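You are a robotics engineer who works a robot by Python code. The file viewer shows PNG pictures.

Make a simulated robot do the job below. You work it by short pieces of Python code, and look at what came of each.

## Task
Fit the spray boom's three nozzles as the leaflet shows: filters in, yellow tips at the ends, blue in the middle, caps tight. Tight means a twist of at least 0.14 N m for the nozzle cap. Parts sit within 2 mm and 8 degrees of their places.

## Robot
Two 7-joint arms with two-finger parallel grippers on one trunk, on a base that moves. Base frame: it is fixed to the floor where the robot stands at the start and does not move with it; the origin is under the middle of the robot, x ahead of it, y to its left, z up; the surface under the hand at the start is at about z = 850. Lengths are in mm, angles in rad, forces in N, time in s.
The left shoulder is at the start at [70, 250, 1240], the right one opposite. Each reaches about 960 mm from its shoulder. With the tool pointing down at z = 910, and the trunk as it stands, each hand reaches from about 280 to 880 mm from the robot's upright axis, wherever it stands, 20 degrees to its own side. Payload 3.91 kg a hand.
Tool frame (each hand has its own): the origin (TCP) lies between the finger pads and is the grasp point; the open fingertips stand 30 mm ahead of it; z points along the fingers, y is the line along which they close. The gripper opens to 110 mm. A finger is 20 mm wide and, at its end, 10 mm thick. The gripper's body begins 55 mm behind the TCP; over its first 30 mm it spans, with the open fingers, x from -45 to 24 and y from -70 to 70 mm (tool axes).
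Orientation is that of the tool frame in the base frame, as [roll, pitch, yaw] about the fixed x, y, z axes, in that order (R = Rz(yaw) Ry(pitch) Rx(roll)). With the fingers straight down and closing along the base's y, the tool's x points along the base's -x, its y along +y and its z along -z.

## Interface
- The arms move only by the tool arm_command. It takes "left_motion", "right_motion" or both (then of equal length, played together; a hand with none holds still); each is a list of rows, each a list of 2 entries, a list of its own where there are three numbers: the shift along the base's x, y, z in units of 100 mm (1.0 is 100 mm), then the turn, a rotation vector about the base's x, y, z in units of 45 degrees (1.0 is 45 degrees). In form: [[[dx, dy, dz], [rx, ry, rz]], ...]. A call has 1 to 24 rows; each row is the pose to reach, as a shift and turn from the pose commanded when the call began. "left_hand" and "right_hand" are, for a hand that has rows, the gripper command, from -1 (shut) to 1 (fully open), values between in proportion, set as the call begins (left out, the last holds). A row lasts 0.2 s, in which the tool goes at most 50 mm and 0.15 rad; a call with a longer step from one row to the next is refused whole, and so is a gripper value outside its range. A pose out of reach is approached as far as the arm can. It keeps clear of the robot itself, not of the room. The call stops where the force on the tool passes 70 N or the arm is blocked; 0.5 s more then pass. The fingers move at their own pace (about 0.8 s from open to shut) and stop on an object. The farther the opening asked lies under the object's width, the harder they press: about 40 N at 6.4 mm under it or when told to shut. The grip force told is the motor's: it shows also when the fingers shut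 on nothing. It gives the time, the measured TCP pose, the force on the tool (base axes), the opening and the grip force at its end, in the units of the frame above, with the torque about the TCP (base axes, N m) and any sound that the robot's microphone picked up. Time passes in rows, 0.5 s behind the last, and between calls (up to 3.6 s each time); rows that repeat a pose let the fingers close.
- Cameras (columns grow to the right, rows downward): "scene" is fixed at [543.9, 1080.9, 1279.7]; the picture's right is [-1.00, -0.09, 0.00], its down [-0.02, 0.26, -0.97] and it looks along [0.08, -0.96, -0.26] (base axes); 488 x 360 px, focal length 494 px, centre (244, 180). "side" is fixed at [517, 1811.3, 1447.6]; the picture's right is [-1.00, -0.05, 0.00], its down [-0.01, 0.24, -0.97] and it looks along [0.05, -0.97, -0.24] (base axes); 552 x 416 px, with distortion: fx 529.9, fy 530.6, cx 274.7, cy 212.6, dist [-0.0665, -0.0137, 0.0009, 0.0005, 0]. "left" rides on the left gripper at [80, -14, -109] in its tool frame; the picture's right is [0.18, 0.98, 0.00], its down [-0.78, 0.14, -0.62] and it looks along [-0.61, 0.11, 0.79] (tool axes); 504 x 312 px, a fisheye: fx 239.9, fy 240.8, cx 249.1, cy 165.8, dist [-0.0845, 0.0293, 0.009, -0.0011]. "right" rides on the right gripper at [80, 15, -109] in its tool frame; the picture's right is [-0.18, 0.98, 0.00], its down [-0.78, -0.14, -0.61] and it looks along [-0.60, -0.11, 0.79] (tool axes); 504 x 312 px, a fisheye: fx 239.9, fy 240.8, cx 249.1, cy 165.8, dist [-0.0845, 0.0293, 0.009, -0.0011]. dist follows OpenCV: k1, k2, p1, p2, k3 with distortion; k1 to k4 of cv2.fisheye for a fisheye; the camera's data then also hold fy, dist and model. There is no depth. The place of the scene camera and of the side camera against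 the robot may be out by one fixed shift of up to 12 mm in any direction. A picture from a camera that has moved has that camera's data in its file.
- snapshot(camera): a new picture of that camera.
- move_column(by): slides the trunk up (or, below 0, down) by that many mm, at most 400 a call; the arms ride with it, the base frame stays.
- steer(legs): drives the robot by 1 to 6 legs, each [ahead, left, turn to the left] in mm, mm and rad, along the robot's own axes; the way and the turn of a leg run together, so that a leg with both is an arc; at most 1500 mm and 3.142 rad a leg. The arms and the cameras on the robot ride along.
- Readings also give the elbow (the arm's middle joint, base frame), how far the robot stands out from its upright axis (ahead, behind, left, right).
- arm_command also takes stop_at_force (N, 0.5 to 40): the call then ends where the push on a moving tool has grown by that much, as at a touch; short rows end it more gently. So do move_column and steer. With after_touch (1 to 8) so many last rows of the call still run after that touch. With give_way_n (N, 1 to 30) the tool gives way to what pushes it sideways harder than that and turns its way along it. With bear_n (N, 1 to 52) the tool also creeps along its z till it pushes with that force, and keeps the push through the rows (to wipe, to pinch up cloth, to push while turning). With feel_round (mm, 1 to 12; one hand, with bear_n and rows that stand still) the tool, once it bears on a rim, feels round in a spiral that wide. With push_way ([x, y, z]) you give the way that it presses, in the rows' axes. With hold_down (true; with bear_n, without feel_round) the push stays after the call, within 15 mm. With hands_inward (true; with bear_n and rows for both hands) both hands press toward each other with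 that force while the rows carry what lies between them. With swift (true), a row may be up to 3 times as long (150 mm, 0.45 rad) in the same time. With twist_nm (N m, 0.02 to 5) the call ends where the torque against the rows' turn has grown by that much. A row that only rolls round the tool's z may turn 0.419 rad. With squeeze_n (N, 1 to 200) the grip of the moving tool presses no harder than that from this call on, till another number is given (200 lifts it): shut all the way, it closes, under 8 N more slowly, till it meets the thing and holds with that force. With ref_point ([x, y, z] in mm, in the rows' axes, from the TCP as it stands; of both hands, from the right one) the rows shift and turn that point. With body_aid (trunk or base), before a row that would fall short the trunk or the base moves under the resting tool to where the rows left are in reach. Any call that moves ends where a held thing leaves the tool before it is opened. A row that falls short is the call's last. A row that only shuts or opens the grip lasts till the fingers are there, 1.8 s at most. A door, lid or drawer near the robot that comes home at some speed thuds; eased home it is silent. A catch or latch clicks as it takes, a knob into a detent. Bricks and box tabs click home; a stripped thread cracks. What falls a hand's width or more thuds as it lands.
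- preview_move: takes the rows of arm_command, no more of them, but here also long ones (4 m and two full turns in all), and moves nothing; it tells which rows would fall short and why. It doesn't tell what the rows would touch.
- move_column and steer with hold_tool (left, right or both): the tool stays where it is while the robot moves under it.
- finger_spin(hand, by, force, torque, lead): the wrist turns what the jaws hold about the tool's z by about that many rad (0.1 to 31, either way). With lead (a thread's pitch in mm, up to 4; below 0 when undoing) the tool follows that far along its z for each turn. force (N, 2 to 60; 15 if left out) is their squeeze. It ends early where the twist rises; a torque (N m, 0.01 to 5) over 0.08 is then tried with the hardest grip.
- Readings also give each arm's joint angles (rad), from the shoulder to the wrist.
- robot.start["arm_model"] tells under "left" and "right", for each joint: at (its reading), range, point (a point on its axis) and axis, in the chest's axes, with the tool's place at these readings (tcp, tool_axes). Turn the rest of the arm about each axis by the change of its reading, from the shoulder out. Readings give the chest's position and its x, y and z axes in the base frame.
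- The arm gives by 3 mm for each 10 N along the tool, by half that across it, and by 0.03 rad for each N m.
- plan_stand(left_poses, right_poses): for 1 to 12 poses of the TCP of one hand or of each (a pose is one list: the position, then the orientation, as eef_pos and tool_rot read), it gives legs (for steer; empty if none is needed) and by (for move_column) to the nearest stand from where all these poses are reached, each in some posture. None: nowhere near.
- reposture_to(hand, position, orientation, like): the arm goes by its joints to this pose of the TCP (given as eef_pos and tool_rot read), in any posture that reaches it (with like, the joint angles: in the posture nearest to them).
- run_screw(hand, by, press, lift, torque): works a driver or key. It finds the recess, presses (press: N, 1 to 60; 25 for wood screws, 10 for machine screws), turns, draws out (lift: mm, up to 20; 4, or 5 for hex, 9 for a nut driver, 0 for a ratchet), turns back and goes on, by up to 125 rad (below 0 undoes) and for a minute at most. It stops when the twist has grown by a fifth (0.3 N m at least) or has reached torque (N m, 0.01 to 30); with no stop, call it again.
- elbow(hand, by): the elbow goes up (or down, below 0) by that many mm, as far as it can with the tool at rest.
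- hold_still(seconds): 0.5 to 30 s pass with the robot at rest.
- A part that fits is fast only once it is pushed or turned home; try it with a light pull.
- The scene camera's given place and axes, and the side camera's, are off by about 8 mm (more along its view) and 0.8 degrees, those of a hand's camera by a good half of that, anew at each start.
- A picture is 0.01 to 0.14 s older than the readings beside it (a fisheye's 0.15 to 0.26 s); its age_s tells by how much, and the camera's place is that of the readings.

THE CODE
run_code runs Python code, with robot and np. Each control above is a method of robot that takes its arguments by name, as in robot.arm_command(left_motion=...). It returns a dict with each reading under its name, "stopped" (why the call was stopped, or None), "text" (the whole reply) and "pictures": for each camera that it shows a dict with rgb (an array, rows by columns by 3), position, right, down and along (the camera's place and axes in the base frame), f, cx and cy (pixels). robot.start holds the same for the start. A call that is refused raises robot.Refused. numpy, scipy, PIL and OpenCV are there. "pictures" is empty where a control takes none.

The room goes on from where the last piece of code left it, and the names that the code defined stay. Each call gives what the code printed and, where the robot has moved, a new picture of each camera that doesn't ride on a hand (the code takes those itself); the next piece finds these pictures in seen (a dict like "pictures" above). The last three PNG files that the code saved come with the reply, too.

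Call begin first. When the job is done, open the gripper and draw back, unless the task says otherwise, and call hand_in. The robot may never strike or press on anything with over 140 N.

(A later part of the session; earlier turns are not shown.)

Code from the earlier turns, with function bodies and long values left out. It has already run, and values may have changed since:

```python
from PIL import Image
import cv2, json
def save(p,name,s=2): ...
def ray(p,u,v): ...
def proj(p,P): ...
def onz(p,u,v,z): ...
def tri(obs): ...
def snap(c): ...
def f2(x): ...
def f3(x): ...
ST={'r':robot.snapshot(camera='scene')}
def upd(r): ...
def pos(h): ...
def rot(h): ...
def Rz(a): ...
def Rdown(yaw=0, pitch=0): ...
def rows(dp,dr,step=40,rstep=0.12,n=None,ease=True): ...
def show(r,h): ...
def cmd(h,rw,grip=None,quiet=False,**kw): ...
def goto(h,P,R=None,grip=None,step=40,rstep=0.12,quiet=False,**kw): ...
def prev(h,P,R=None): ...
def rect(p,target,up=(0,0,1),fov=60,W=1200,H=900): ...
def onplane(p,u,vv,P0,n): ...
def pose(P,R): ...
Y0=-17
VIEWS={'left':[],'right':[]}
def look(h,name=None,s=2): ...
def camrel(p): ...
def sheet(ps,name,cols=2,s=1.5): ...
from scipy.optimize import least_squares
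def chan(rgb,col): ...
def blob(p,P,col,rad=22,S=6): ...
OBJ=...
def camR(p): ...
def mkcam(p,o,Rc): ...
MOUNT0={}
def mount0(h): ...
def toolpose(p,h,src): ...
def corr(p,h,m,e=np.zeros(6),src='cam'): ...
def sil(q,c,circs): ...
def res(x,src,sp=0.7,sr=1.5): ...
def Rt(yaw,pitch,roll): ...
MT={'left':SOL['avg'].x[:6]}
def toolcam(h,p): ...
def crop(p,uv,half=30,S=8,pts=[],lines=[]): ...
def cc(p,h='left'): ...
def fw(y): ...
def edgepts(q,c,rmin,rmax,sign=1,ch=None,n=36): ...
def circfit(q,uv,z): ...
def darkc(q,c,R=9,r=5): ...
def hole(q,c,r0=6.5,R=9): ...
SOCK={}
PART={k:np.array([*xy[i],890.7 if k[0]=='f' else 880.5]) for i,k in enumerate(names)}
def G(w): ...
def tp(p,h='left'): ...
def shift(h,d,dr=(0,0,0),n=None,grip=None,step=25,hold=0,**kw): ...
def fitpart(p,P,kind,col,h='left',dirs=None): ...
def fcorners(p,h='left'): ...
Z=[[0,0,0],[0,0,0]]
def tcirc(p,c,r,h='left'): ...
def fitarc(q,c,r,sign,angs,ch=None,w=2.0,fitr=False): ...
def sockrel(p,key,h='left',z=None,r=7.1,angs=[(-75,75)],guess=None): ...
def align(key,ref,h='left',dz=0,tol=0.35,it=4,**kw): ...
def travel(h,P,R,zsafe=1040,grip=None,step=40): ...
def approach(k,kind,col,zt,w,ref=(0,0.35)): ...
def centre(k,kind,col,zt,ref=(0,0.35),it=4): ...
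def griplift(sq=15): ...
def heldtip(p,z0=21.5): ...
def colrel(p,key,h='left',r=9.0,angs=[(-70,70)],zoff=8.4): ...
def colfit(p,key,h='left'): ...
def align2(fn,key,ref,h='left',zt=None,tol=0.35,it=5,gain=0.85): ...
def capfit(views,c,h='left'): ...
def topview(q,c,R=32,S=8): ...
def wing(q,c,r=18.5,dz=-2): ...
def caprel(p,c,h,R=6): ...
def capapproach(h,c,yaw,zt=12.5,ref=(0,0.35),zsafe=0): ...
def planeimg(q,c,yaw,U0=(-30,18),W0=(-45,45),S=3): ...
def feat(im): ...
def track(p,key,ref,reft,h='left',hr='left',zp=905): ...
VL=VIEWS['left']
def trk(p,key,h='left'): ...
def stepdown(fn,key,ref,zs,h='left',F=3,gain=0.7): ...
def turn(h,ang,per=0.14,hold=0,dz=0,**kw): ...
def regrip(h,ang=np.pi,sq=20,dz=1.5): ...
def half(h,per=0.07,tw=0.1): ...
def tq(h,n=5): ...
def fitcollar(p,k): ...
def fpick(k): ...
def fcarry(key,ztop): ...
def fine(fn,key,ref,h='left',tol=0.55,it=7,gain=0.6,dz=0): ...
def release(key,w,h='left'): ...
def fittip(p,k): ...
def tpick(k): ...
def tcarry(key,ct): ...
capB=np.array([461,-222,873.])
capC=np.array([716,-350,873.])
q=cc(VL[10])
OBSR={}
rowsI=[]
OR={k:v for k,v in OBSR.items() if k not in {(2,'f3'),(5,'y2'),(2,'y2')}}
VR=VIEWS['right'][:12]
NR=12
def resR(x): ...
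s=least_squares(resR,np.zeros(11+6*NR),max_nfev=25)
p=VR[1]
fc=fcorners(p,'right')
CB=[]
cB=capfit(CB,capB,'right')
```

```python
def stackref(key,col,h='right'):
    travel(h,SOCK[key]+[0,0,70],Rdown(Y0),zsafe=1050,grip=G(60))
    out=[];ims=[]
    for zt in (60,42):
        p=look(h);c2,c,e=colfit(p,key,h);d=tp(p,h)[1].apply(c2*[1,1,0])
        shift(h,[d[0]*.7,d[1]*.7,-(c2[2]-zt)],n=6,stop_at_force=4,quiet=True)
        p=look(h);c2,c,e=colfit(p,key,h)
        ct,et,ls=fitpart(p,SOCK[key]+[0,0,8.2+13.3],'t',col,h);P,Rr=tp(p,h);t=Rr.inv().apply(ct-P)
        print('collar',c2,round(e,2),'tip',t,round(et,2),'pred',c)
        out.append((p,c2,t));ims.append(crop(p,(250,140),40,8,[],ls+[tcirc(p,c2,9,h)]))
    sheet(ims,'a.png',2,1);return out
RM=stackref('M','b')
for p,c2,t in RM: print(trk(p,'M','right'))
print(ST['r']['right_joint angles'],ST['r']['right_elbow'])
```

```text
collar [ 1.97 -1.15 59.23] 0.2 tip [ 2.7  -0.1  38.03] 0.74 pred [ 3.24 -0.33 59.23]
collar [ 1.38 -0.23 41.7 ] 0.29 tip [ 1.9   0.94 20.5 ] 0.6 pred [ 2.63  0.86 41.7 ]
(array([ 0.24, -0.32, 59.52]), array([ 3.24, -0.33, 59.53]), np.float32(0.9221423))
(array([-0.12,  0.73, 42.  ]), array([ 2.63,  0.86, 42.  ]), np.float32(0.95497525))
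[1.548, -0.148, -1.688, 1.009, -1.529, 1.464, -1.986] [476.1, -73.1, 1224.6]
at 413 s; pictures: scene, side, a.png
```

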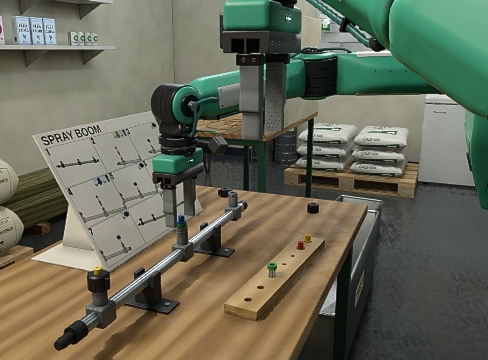

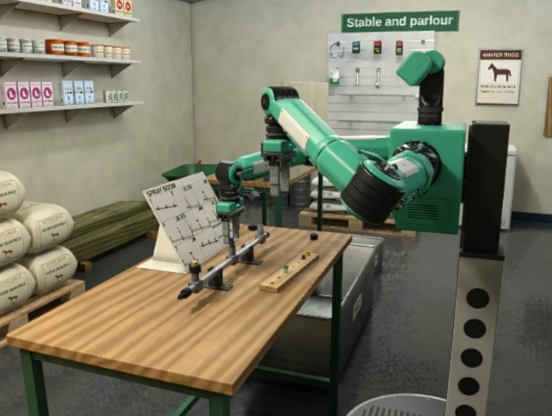

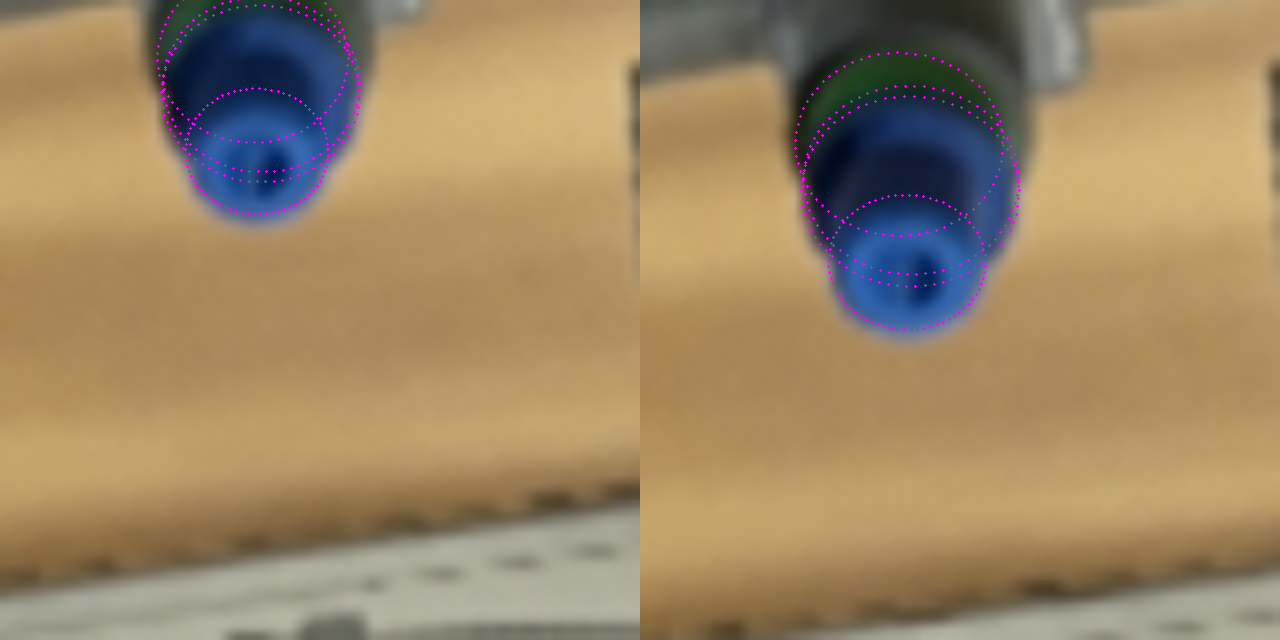

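```python
RREF={'M':[(RM[0][0],np.array([1.45,-0.55,59.5])),(RM[1][0],np.array([0.95,0.45,42.0]))]}
def trkR(p,key,h='right'):
    a,s1=track(p,key,*RREF[key][0],h=h,hr='right');b,s2=track(p,key,*RREF[key][1],h=h,hr='right')
    w=np.clip((a[2]-42)/18,0,1);P,Rr=tp(p,h)
    return a*w+b*(1-w),Rr.inv().apply(SOCK[key]-P),min(s1,s2)
shift('right',[0,0,60],n=4,quiet=True)
t=capapproach('right',cB,-114,zt=13.5,zsafe=1050)
```

```text
[ 2.71  1.28 45.81] [ 1.82  1.12 45.81] 6.322349338761608 0.05531126655681123
right t 422.5 pos [462.3, -219.7, 885.1] rot [3.136, -0.001, 1.148] F [0.1, 0.1, -0.7] T [-0.03, 0.0, 0.02] w 45.9 gf 0.0 stop None
[ 1.67 -0.46 11.81] [ 0.2  -0.48 11.81] 6.3115782654869665 0.07069239229123375
[-0.17 -0.63 12.84] [-1.36 -0.13 12.84] 6.435944278852664 0.06791318343317045
at 424 s; pictures: scene, side, a.png
```

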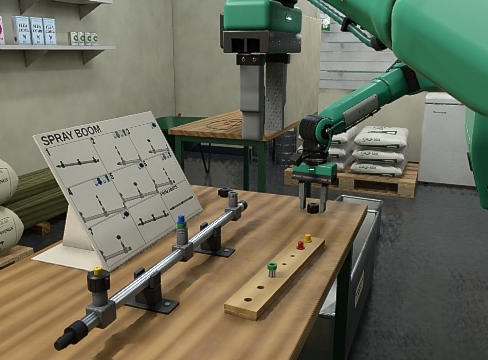

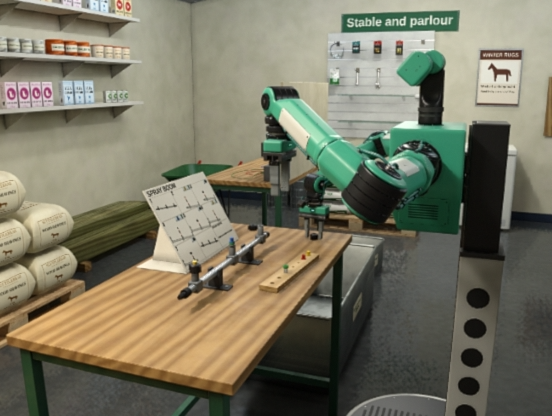

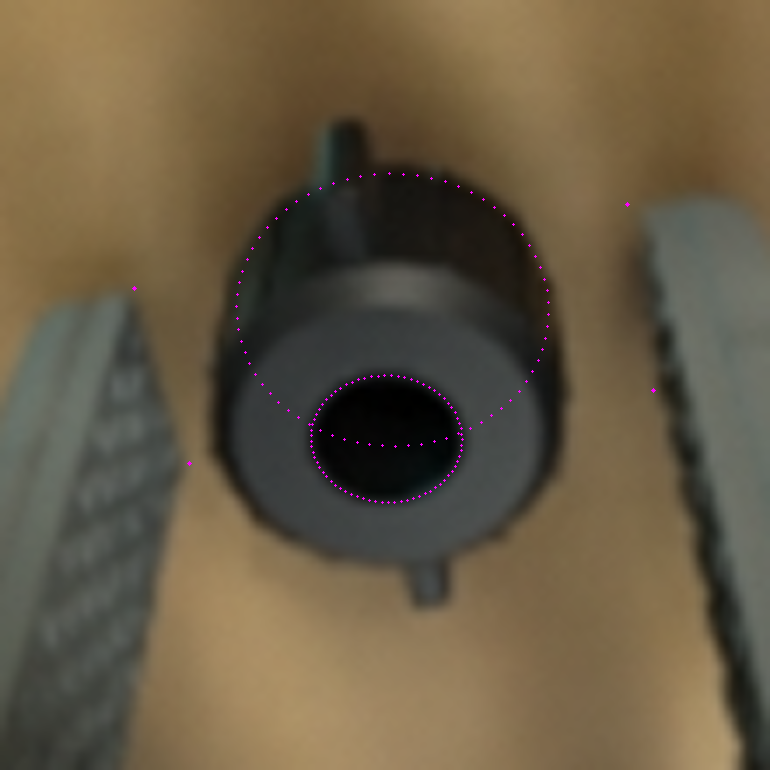

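```python
def capcarry(key,t,h='right'):
    r=cmd(h,[Z]*7,grip=-1,squeeze_n=22);assert 27<r[h+'_grip_width']<31
    p=look(h);tc,rr,e,uv=hole(toolcam(h,p),[t[0],0.3,t[2]],6.4,R=3);print('held',tc,rr,e)
    shift(h,[0,0,30],n=4,stop_at_force=8,quiet=True)
    travel(h,SOCK[key]+[0,0,80],Rdown(Y0),zsafe=1050)
    p=look(h);tc2,rr,e=fitarc(toolcam(h,p),tc,6.5,1,[(80,280)]);print('held2',tc2,e)
    ref=np.array([(tc[0]+tc2[0])/2,(tc[1]+tc2[1])/2,tc[2]])
    p,c2,r=stepdown(trkR,key,ref,[ref[2]+58,ref[2]+49,ref[2]+39],h=h)
    S=snap('scene')
    sheet([crop(p,(243,135),50,7,[],[tcirc(p,ref,6.4,h)]),crop(S,proj(S,SOCK[key]+[0,0,10]),25,14)],'a.png',2,1)
    return ref
capref=capcarry('M',t)
```

```text
right t 425.9 pos [463.2, -217.8, 885.2] rot [3.135, 0.003, 1.149] F [0.2, -0.4, 1.7] T [0.02, -0.02, 0.01] w 29.1 gf 20.4 stop None
held [-0.59  0.54 12.84] 6.389633346403815 0.08658715424786939
held2 [-0.33  0.53 12.84] 0.3049531813489524
off [-1.46  2.56 79.41] pred [ 1.79  3.55 79.41] 0.98 d [1.55 1.65]
right t 436.6 pos [736.9, 194.2, 1020.1] rot [-3.141, -0.002, 2.846] F [0.2, -0.1, -0.2] T [0.0, 0.0, 0.0] w 29.1 gf 20.1 stop None
off [ 0.51  0.08 71.19] pred [ 3.26  0.58 71.2 ] 0.96 d [-1.06 -0.15]
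right t 438.3 pos [736.3, 194.9, 1011.4] rot [-3.141, -0.002, 2.846] F [0.2, -0.2, -0.9] T [-0.02, -0.01, 0.0] w 29.1 gf 19.6 stop None
off [ 0.41 -1.25 62.28] pred [ 2.91 -0.5  62.29] 0.98 d [-1.35 -1.45]
right t 440.0 pos [734.3, 191.3, 1000.2] rot [-3.141, -0.002, 2.846] F [0.2, -0.8, 0.4] T [0.03, 0.01, 0.0] w 29.1 gf 20.1 stop None
off [ 0.08  1.84 51.46] pred [ 1.85  2.96 51.46] 0.97
at 440 s; pictures: scene, side, a.png
```

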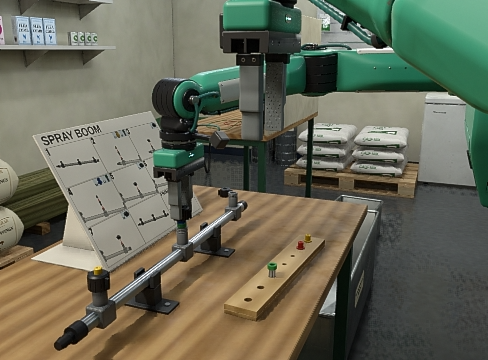

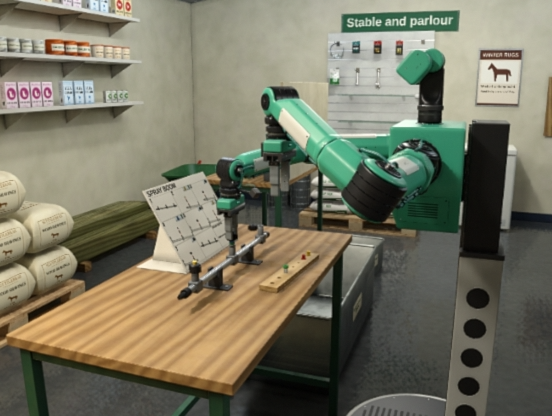

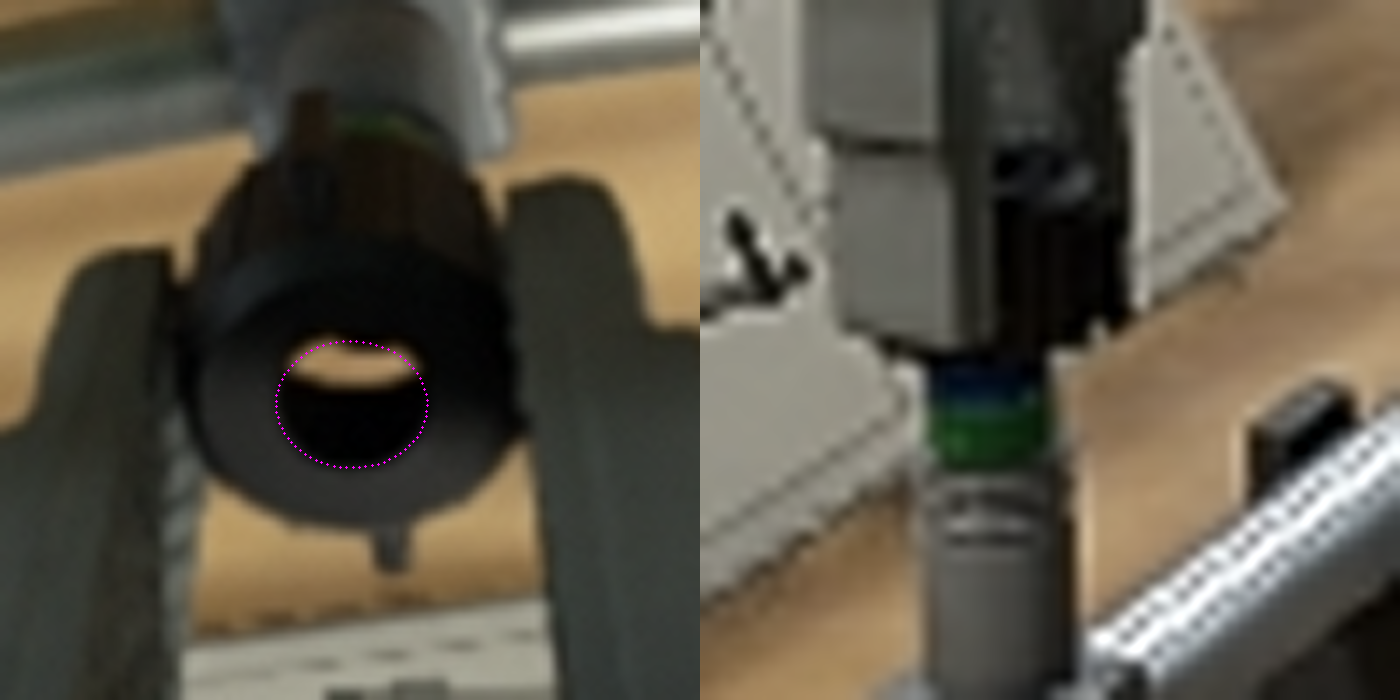

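```python
p,c2,ok=fine(trkR,'M',capref,'right',tol=0.7,dz=-0.5)
p,c2,r=stepdown(trkR,'M',capref,[capref[2]+30],h='right',gain=0.5)
if not r['stopped']:
    p,c2,ok=fine(trkR,'M',capref,'right',tol=0.6,dz=0)
    r=shift('right',[0,0,-10],n=10,stop_at_force=3)
p=look('right');print(trkR(p,'M'));S=snap('scene')
sheet([crop(p,(243,135),50,7,[],[tcirc(p,capref,6.4,'right')]),crop(S,proj(S,SOCK['M']+[0,0,10]),25,14)],'a.png',2,1)
```

```text
off [ 0.08  1.84 51.46] 0.97 d [-0.14  1.41]
off [ 0.12  1.71 51.18] 0.97 d [-0.21  1.3 ]
off [-0.61  0.41 49.23] 0.97 d [ 0.11 -0.16]
off [-0.61  0.31 49.23] pred [ 0.19  0.56 49.23] 0.97 d [ 0.08 -0.26]
right t 442.9 pos [734.6, 192.3, 992.3] rot [-3.141, -0.002, 2.846] F [0.4, 0.4, -0.3] T [0.0, -0.01, 0.04] w 29.1 gf 20.4 stop None
off [ 0.93  0.46 43.35] pred [ 1.22  2.21 43.35] 0.98
off [ 0.93  0.46 43.35] 0.98 d [-1.35  0.33]
off [-1.73 -0.23 44.12] 0.97 d [ 1.  -1.1]
off [-1.34  0.69 45.61] 0.98 d [ 0.88 -0.11]
off [-0.13 -0.08 44.59] 0.98 d [-0.49 -0.49]
off [-0.29  0.42 45.06] 0.98 d [-0.2  -0.06]
right t 449.2 pos [735.4, 194.5, 986.2] rot [-3.141, -0.002, 2.846] F [0.3, -1.3, 1.1] T [0.05, -0.01, 0.04] w 29.1 gf 20.0 stop stopped in row 10 (right hand): the force on the tool changed by as much as was asked; the commanded pose now lies on the row's line, as far along as the tool got
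(array([ 0.14,  0.35, 36.82]), array([ 1.39,  0.59, 36.82]), np.float32(0.9682594))
at 449 s; pictures: scene, side, a.png
```

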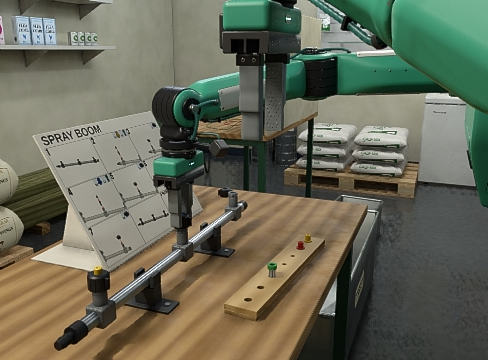

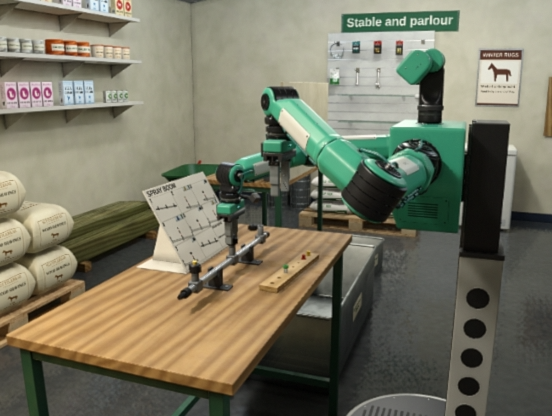

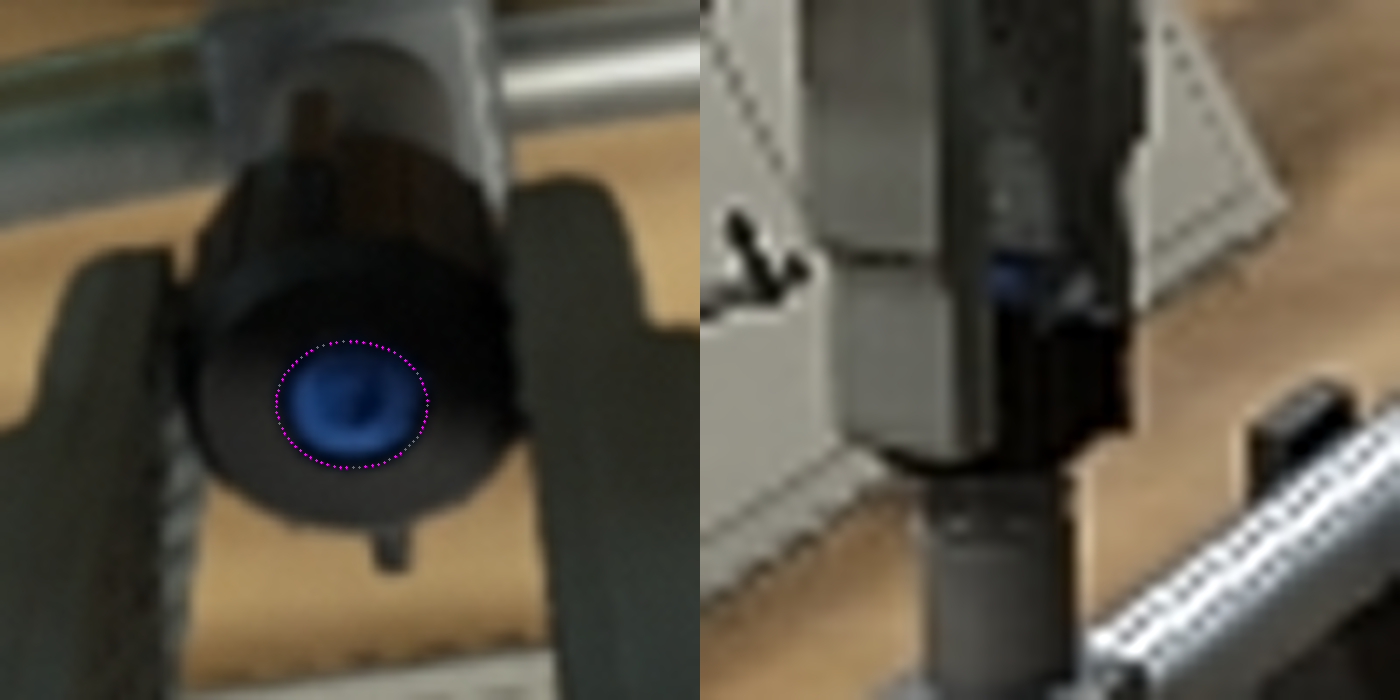

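```python
r=cmd('right',[Z]*5,bear_n=3)
r=turn('right',0.75,per=0.07,bear_n=3,twist_nm=0.12)
for a in (-1.5,-1.5,-1.5,-0.9):
    if r['stopped']: break
    r=turn('right',a,per=0.09,bear_n=5,twist_nm=0.1)
p=look('right');S=snap('scene')
sheet([crop(p,(243,135),50,7),crop(S,proj(S,SOCK['M']+[0,0,10]),25,14)],'a.png',2,1)
```

```text
right t 450.4 pos [735.1, 194.6, 986.1] rot [-3.14, -0.003, 2.846] F [-0.5, -1.3, 3.4] T [-0.02, 0.02, 0.05] w 29.1 gf 20.2 stop None
right t 452.1 pos [734.1, 193.1, 984.0] rot [3.139, -0.007, -3.138] F [-0.2, 0.9, 0.9] T [0.06, 0.0, -0.01] w 29.0 gf 20.2 stop stopped in row 6 (right hand): the torque grew by the amount asked; the commanded pose is now the measured one
   turned 0.299 {"right joints allow a turn about the tool's z of": [5.236, -0.698]} []
at 452 s; pictures: scene, side, a.png
```

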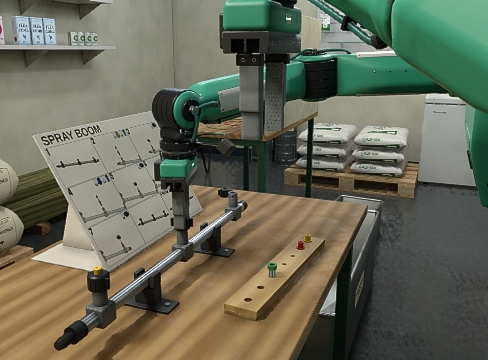

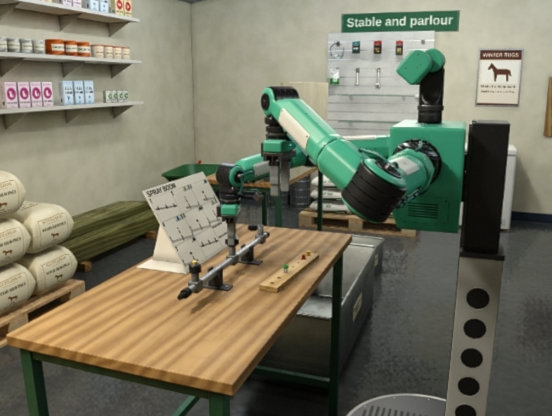

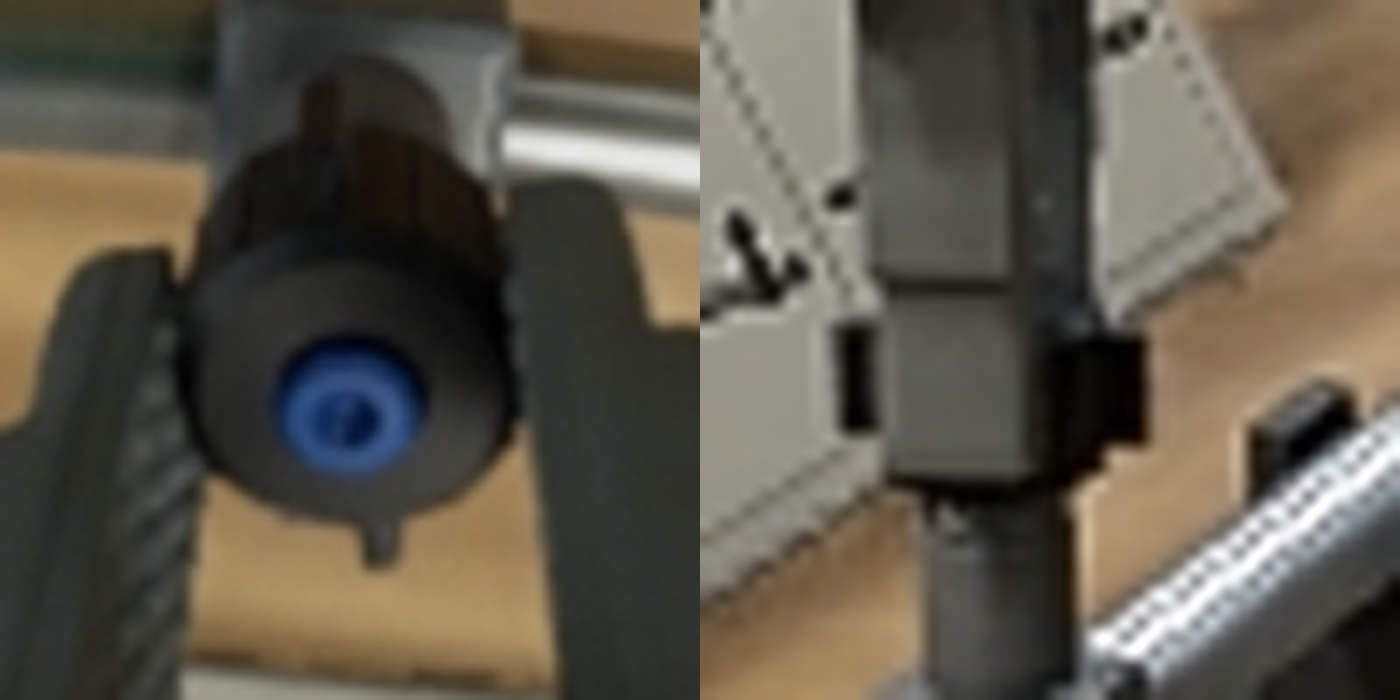

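```python
for a in (-0.8,-1.4,-1.4,-1.4):
    r=turn('right',a,per=0.08,bear_n=5,twist_nm=0.1)
    if r['stopped']: break
p=look('right');S=snap('scene')
sheet([crop(p,(243,135),50,7),crop(S,proj(S,SOCK['M']+[0,0,10]),25,14)],'a.png',2,1)
```

```text
right t 454.5 pos [734.0, 192.8, 983.5] rot [3.138, -0.008, 2.351] F [1.2, 1.0, 4.4] T [-0.06, 0.07, 0.03] w 29.0 gf 21.2 stop None
   turned -0.794 {"right joints allow a turn about the tool's z of": [4.538, -1.396]} []
right t 458.7 pos [733.7, 193.3, 981.2] rot [-3.141, -0.003, 0.944] F [0.4, 1.1, 2.7] T [0.03, 0.03, 0.06] w 29.0 gf 20.5 stop None
   turned -1.407 {"right joints allow a turn about the tool's z of": [3.142, -2.793]} []
right t 462.7 pos [734.0, 194.5, 980.7] rot [3.135, -0.007, -0.455] F [-2.9, 1.1, 4.6] T [-0.07, -0.03, 0.02] w 29.0 gf 20.3 stop None
   turned -1.399 {"right joints allow a turn about the tool's z of": [1.745, -4.189]} []
right t 466.7 pos [733.3, 194.8, 981.0] rot [3.135, 0.0, -1.851] F [1.0, 2.3, 5.1] T [0.02, 0.01, 0.01] w 29.0 gf 20.3 stop None
   turned -1.396 {"right joints allow a turn about the tool's z of": [0.349, -5.585]} []
at 467 s; pictures: scene, side, a.png
```

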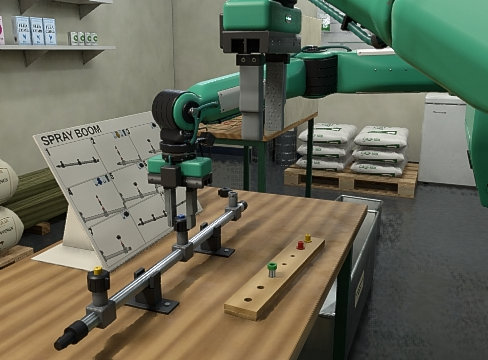

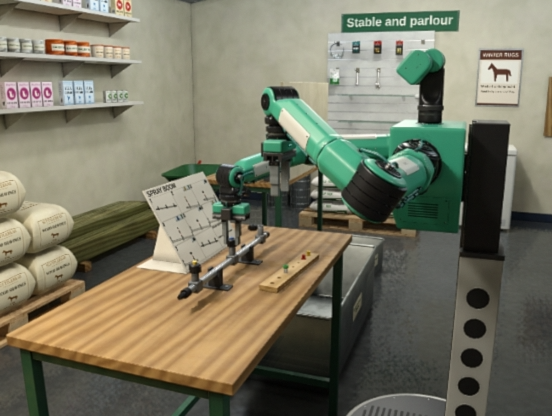

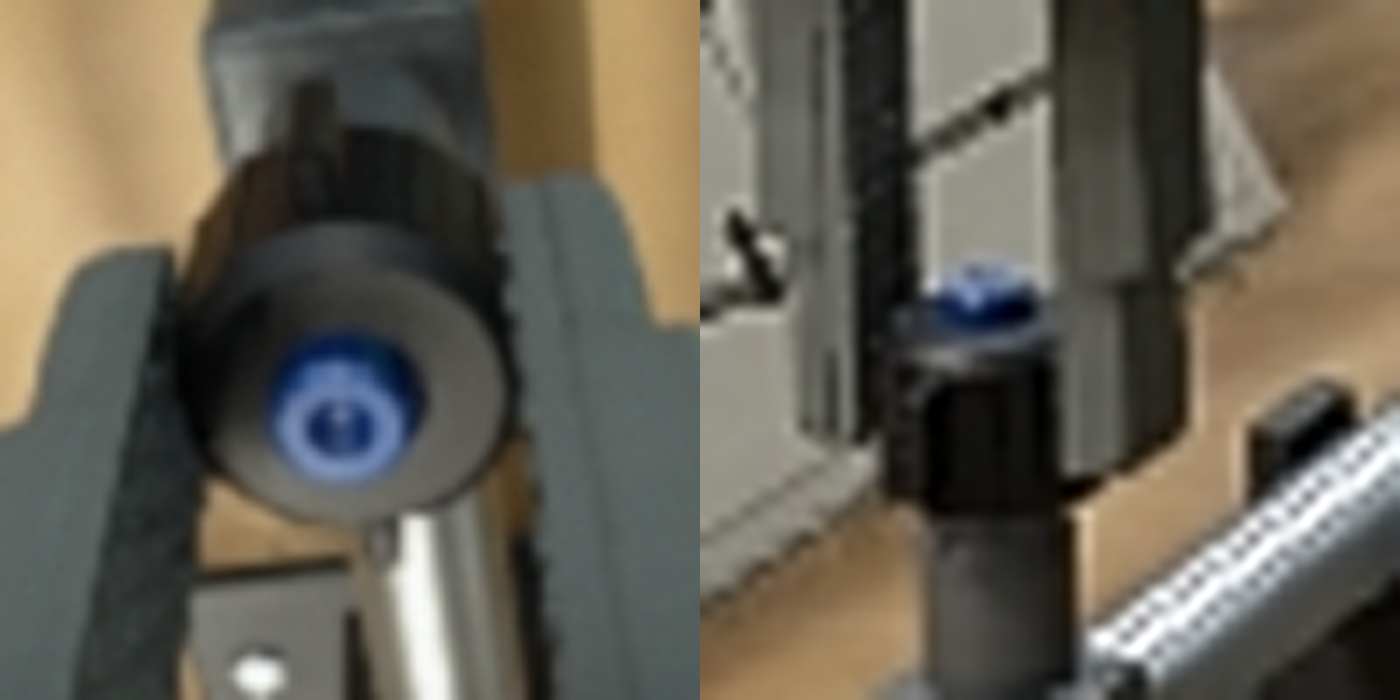

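```python
def screw(h,n):
    ims=[]
    for k in range(n):
        p0=regrip(h,dz=2.0,sq=25);ims.append(crop(p0,(248,140),45,5))
        for a in (-1.047,-1.047,-1.047):
            r=turn(h,a,per=0.07,bear_n=4,twist_nm=0.09)
            if r['stopped'] or r[h+'_ft_torque'][2]>0.075:
                m,v=tq(h,3);print('tq',m,v)
                if r['stopped'] or m>0.06: return ims,True
    return ims,False
ims,done=screw('right',3)
p=look('right');S=snap('scene')
sheet(ims+[crop(p,(248,140),45,5),crop(S,proj(S,SOCK['M']+[0,0,10]),25,9)],'a.png',3,1)
```

```text
turned -3.139 {"right joints allow a turn about the tool's z of": [3.491, -2.443]} []
right t 476.5 pos [733.8, 194.6, 979.2] rot [-3.139, 0.0, 1.292] F [-3.3, -0.5, -0.2] T [0.03, -0.01, 0.0] w 29.1 gf 23.5 stop None
right t 479.9 pos [732.6, 194.4, 979.3] rot [3.141, -0.001, 0.242] F [-3.1, 1.8, 2.5] T [0.02, -0.07, 0.03] w 29.1 gf 23.5 stop None
   turned -1.05 {"right joints allow a turn about the tool's z of": [2.443, -3.491]} []
right t 483.3 pos [733.7, 194.5, 978.1] rot [3.139, -0.002, -0.806] F [-2.7, 2.2, 4.6] T [0.0, 0.0, 0.03] w 29.1 gf 23.3 stop None
   turned -1.048 {"right joints allow a turn about the tool's z of": [1.396, -4.538]} []
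right t 486.7 pos [734.6, 195.2, 978.7] rot [3.136, 0.0, -1.854] F [1.2, 5.4, 3.7] T [-0.07, 0.07, -0.01] w 29.1 gf 23.1 stop None
   turned -1.048 {"right joints allow a turn about the tool's z of": [0.349, -5.585]} []
   turned -3.133 {"right joints allow a turn about the tool's z of": [3.491, -2.443]} []
right t 496.5 pos [736.3, 193.7, 977.3] rot [3.139, 0.003, 1.29] F [-3.3, -2.3, 0.3] T [-0.08, -0.11, 0.02] w 29.1 gf 23.2 stop None
right t 500.0 pos [733.5, 194.5, 977.7] rot [3.14, 0.001, 0.242] F [-2.3, 0.4, 4.2] T [0.06, 0.06, 0.01] w 29.1 gf 23.3 stop None
   turned -1.048 {"right joints allow a turn about the tool's z of": [2.443, -3.491]} []
right t 503.4 pos [733.6, 194.7, 977.2] rot [3.138, 0.003, -0.803] F [-2.1, 1.7, 4.9] T [0.0, 0.01, 0.02] w 29.0 gf 23.7 stop None
   turned -1.045 {"right joints allow a turn about the tool's z of": [1.396, -4.538]} []
right t 506.8 pos [734.1, 193.5, 975.9] rot [3.138, -0.001, -1.853] F [-3.0, 0.3, 2.2] T [0.06, 0.0, 0.05] w 29.0 gf 23.5 stop None
   turned -1.05 {"right joints allow a turn about the tool's z of": [0.349, -5.585]} []
   turned -3.138 {"right joints allow a turn about the tool's z of": [3.491, -2.443]} []
right t 515.4 pos [733.7, 193.7, 974.5] rot [3.139, 0.0, 1.294] F [-3.3, -2.4, 0.0] T [-0.05, -0.22, 0.01] w 29.0 gf 23.1 stop None
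right t 519.0 pos [733.4, 194.2, 974.0] rot [3.135, 0.002, 0.32] F [-3.2, -0.5, 0.1] T [-0.01, -0.07, -0.11] w 29.0 gf 23.5 stop stopped in row 15 (right hand): the torque grew by the amount asked; the commanded pose is now the measured one
   turned -0.974 {"right joints allow a turn about the tool's z of": [2.443, -3.491]} []
tq -0.08333333333333333 [-0.1, -0.07, -0.08]
at 521 s; pictures: scene, side, a.png
```

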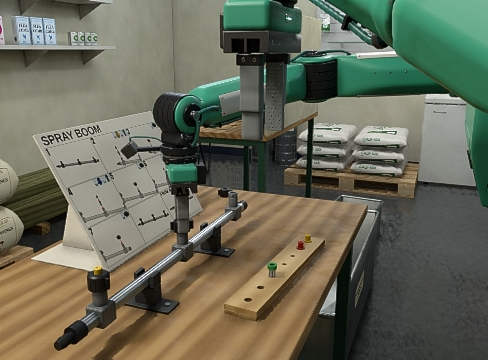

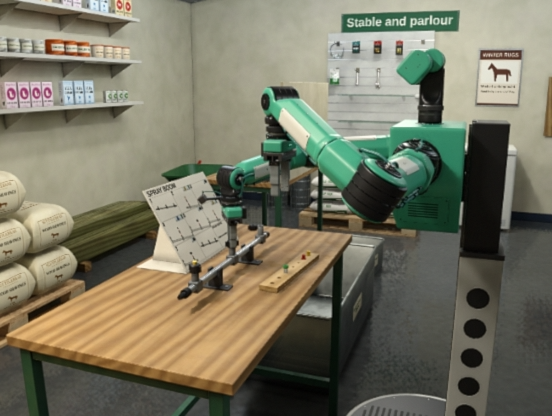

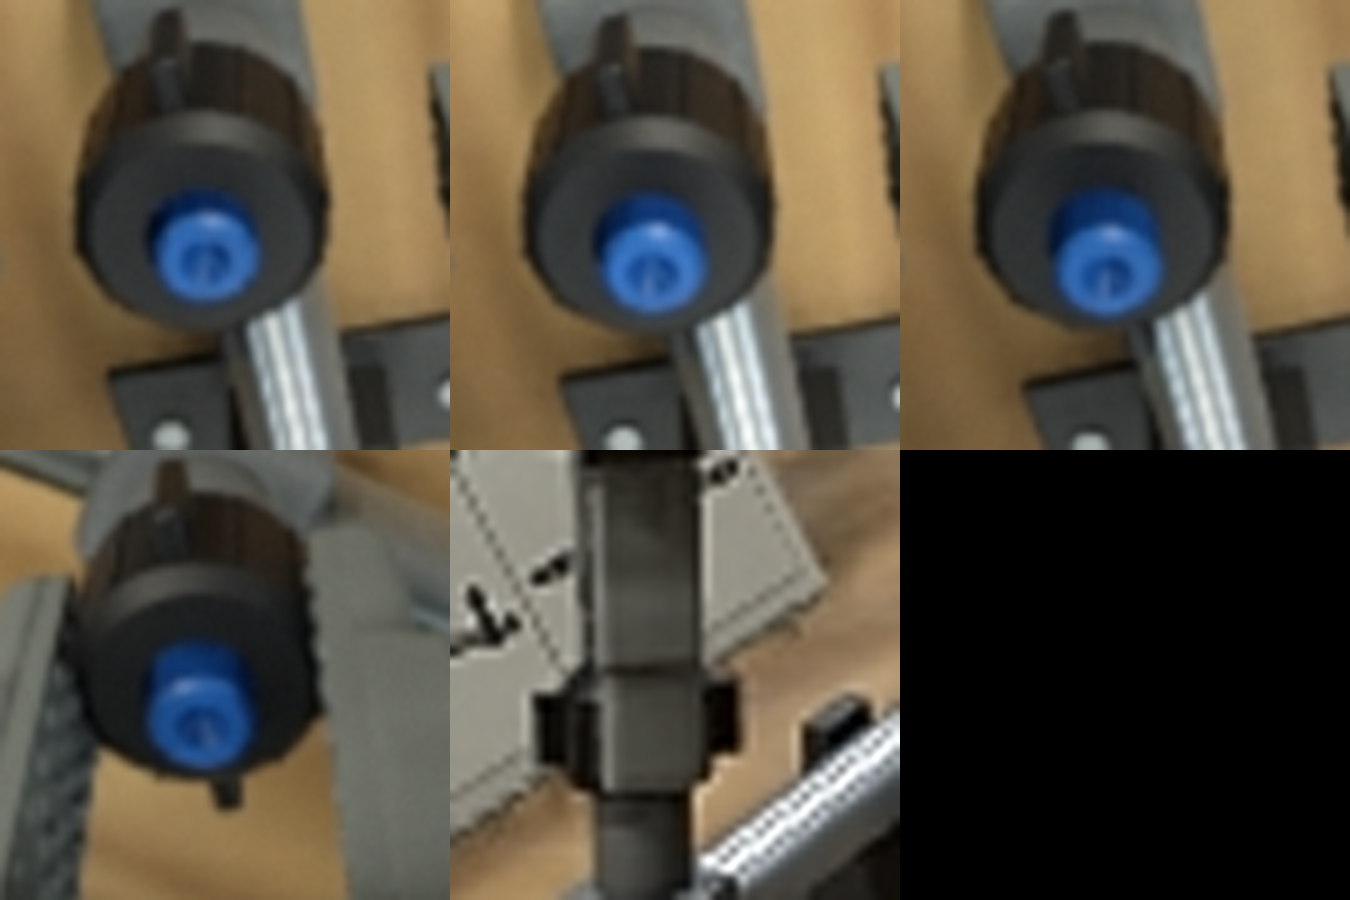

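```python
def tighten(h,target=0.2,n=12):
    for i in range(n):
        last=ST['r'][h+'_ft_torque'][2]
        r=turn(h,-0.04,per=0.02,twist_nm=0.35)
        m,v=tq(h,3);m=np.mean(v+[r[h+'_ft_torque'][2]]);print('tq',round(m,3),v)
        if m>=target or r['stopped']: break
tighten('right')
```

```text
right t 521.1 pos [733.4, 194.2, 974.0] rot [3.134, 0.002, 0.289] F [-2.3, 0.4, 0.6] T [-0.02, -0.05, 0.12] w 29.0 gf 23.4 stop None
   turned -0.031 {"right joints allow a turn about the tool's z of": [2.443, -3.491]} []
tq 0.05 [0.03, 0.02, 0.03]
right t 523.3 pos [734.5, 193.7, 974.7] rot [3.133, 0.002, 0.251] F [-2.4, 1.9, 1.3] T [0.01, 0.14, 0.18] w 29.0 gf 22.9 stop None
   turned -0.03 {"right joints allow a turn about the tool's z of": [2.269, -3.491]} []
tq 0.11 [0.12, 0.1, 0.04]
right t 525.4 pos [734.5, 193.7, 974.7] rot [3.134, 0.004, 0.206] F [-2.3, -0.3, 0.4] T [-0.02, -0.01, 0.16] w 29.0 gf 22.8 stop None
   turned -0.039 {"right joints allow a turn about the tool's z of": [2.269, -3.665]} []
tq 0.162 [0.2, 0.14, 0.15]
right t 527.5 pos [734.5, 193.8, 974.6] rot [3.132, 0.005, 0.168] F [-2.7, -1.7, 0.3] T [0.03, -0.03, 0.18] w 29.0 gf 23.0 stop None
   turned -0.035 {"right joints allow a turn about the tool's z of": [2.269, -3.665]} []
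tq 0.11 [0.15, 0.05, 0.06]
right t 529.9 pos [734.5, 193.7, 974.6] rot [3.135, 0.006, 0.123] F [1.3, -0.3, 0.2] T [-0.23, 0.0, 0.17] w 29.0 gf 23.3 stop None
   turned -0.041 {"right joints allow a turn about the tool's z of": [2.269, -3.665]} []
tq 0.165 [0.18, 0.15, 0.16]
right t 532.1 pos [734.5, 193.8, 974.6] rot [3.135, 0.004, 0.088] F [-1.2, -0.2, 0.7] T [-0.04, -0.01, 0.2] w 29.0 gf 23.1 stop None
   turned -0.036 {"right joints allow a turn about the tool's z of": [2.269, -3.665]} []
tq 0.16 [0.17, 0.13, 0.14]
right t 534.2 pos [734.5, 193.8, 974.6] rot [3.133, 0.006, 0.049] F [-2.5, 1.7, 0.1] T [-0.05, -0.01, 0.22] w 29.0 gf 22.7 stop None
   turned -0.035 {"right joints allow a turn about the tool's z of": [2.094, -3.665]} []
tq 0.178 [0.21, 0.15, 0.13]
right t 536.3 pos [734.5, 193.8, 974.6] rot [3.133, 0.006, 0.011] F [-0.1, 1.2, 0.8] T [-0.08, 0.19, 0.24] w 29.0 gf 23.1 stop None
   turned -0.031 {"right joints allow a turn about the tool's z of": [2.094, -3.84]} []
tq 0.213 [0.28, 0.2, 0.13]
at 538 s; pictures: scene, side
```

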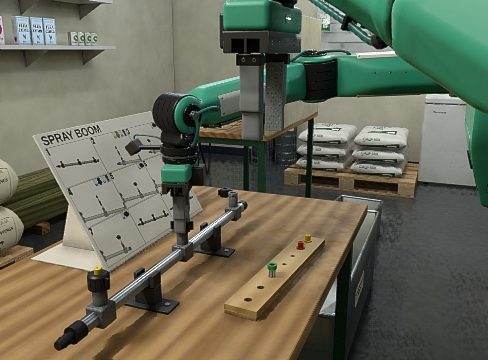

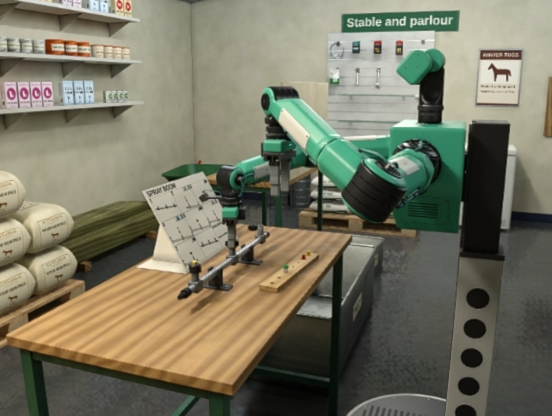

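```python
cmd('right',[Z]*3,grip=G(60),quiet=True);print('zero',tq('right',5))
shift('right',[0,0,50],n=4,quiet=True)
turn('right',np.pi*0.9,quiet=True)
p=look('right');S=snap('scene')
sheet([crop(p,(243,115),45,8),crop(S,proj(S,SOCK['M']+[0,0,10]),24,15)],'a.png',2,1)
CC=[]
for (y,ah,dz) in [(-17,-20,95),(-17,30,95),(-80,0,95)]:
    travel('right',capC+fw(y)*ah+[0,0,dz],Rdown(y),zsafe=1050 if not CC else 0,grip=G(60))
    CC.append(look('right'))
cC=capfit(CC,capC,'right');print([wing(cc(p,'right'),cC) for p in CC]);print(ST['r']['right_joint angles'])
sheet([topview(cc(p,'right'),cC) for p in CC],'b.png',3,1)
```

```text
zero (np.float64(-0.004000000000000001), [0.0, -0.01, 0.03, -0.04, 0.0])
   turned 2.832 {"right joints allow a turn about the tool's z of": [4.887, -1.047]} []
[ 717.49 -343.35  873.43] [0.2, 0.1, 0.3]
[[ 717.63 -343.51    6.23    0.1 ]
 [ 717.53 -343.46    6.24    0.09]
 [ 717.37 -343.09    6.28    0.09]]
[4, 4, 4]
[1.501, 0.592, -1.663, 0.897, -1.539, 1.431, -1.733]
at 558 s; pictures: scene, side, a.png, b.png
```

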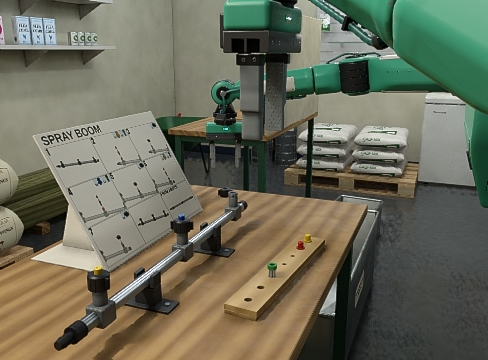

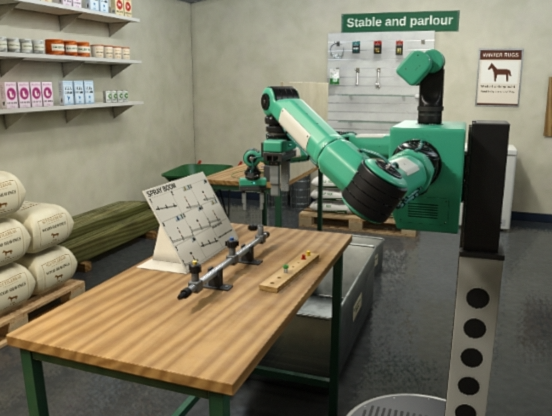

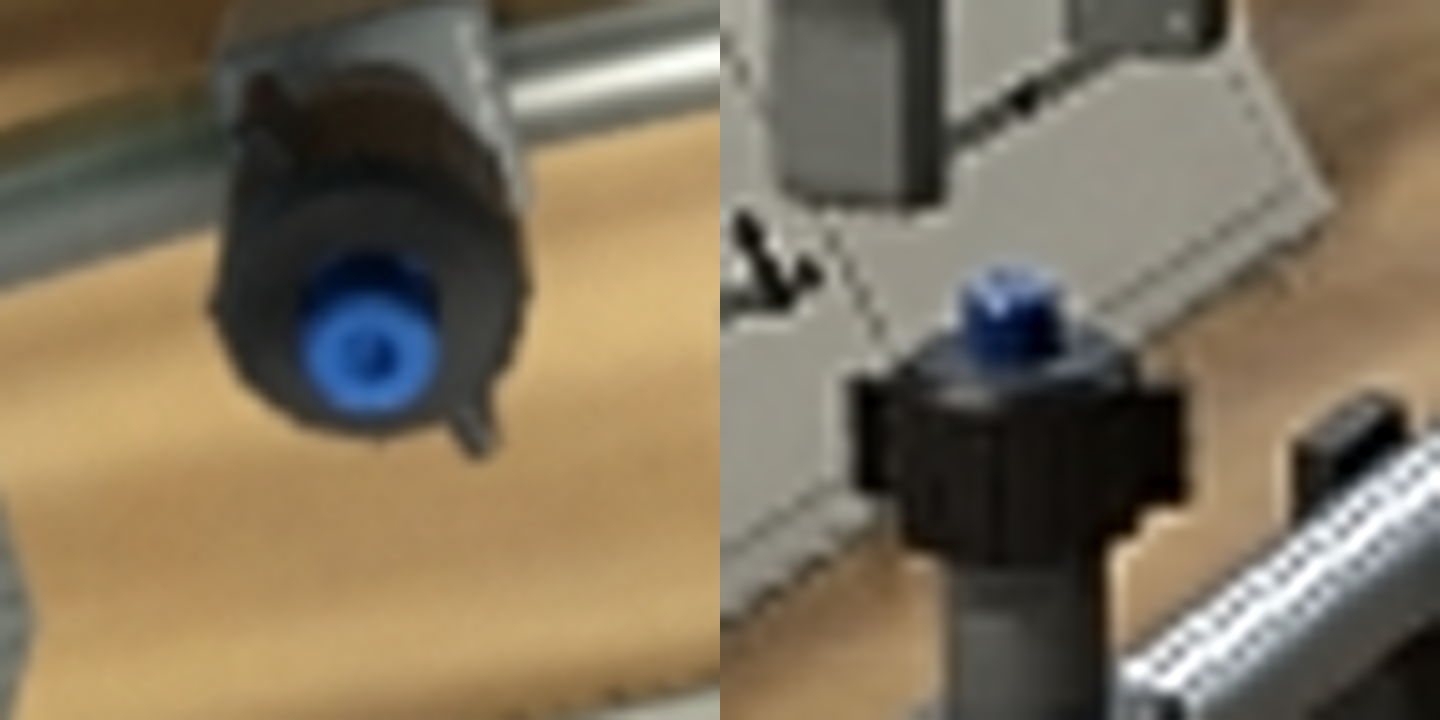

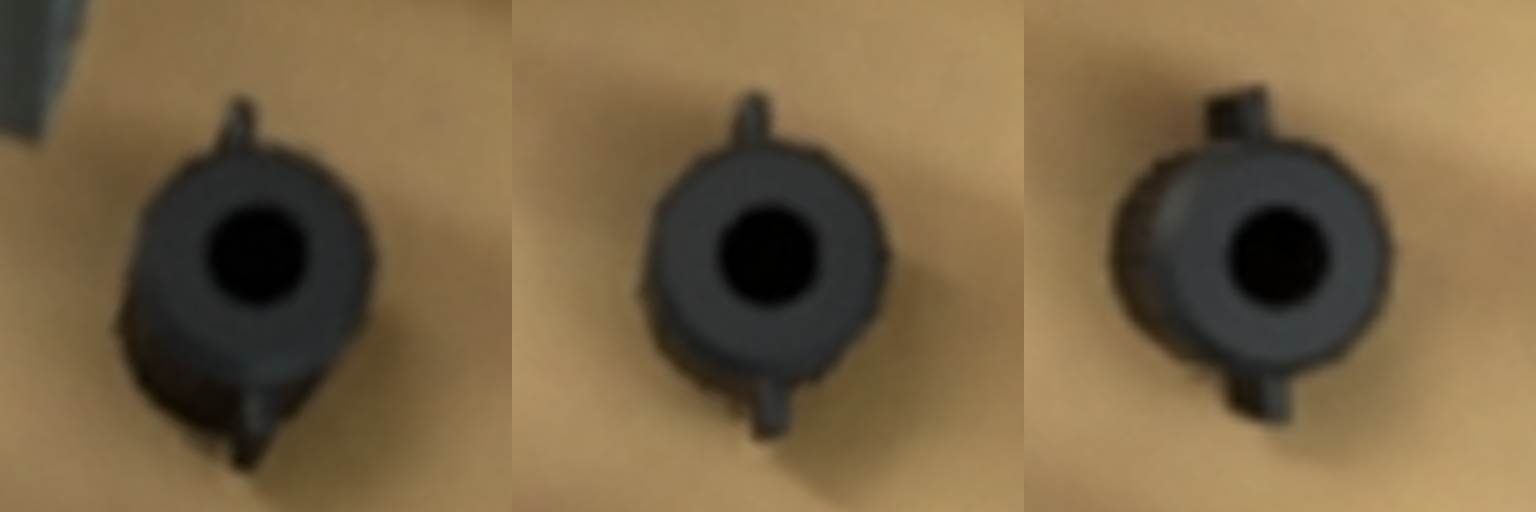

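```python
goto('right',[690,-350,1060],None,quiet=True)
goto('right',[430,-360,1100],Rdown(-40))
goto('left',[570,300,1100],Rdown(Y0),quiet=True)
print(ST['r']['left_elbow'],ST['r']['left_joint angles'])
p,c2=fpick('f3')
sheet([crop(p,(255,145),50,8,fcorners(p),[tcirc(p,c2,9),tcirc(p,c2+[0,0,8.4],9)])],'a.png',1,1)
```

```text
right t 561.6 pos [433.2, -359.9, 1101.7] rot [3.136, -0.004, 2.443] F [-1.0, 0.6, 0.0] T [0.0, 0.05, 0.0] w 59.9 gf 0.0 stop None
[554.9, 666.0, 1262.6] [1.669, 0.941, -1.515, 2.229, -1.443, 1.646, -1.847]
off [-2.31  0.59 39.09] pred [-3.29 -0.22 39.09] 0.13 d [ 2.28 -0.44]
left t 569.1 pos [559.9, 222.9, 925.6] rot [3.138, 0.006, 2.844] F [0.6, -0.6, -0.4] T [0.04, 0.0, 0.01] w 32.0 gf 0.1 stop None
off [-0.4  -1.36 34.45] pred [-0.93 -1.66 34.45] 0.15 d [-0.12 -1.75]
left t 571.0 pos [560.9, 223.0, 915.7] rot [3.138, 0.004, 2.844] F [0.2, 0.4, -0.3] T [-0.01, 0.03, 0.02] w 32.0 gf 0.1 stop None
off [ 0.62 -0.78 24.48] pred [ 0.82 -1.33 24.48] 0.16
[-0.28 -0.31 24.23] [-0.66 -0.85 24.23] 0.14814935051680078
[-0.83  0.29 24.72] [-0.4  -0.52 24.72] 0.13710669220464827
at 573 s; pictures: scene, side, a.png
```

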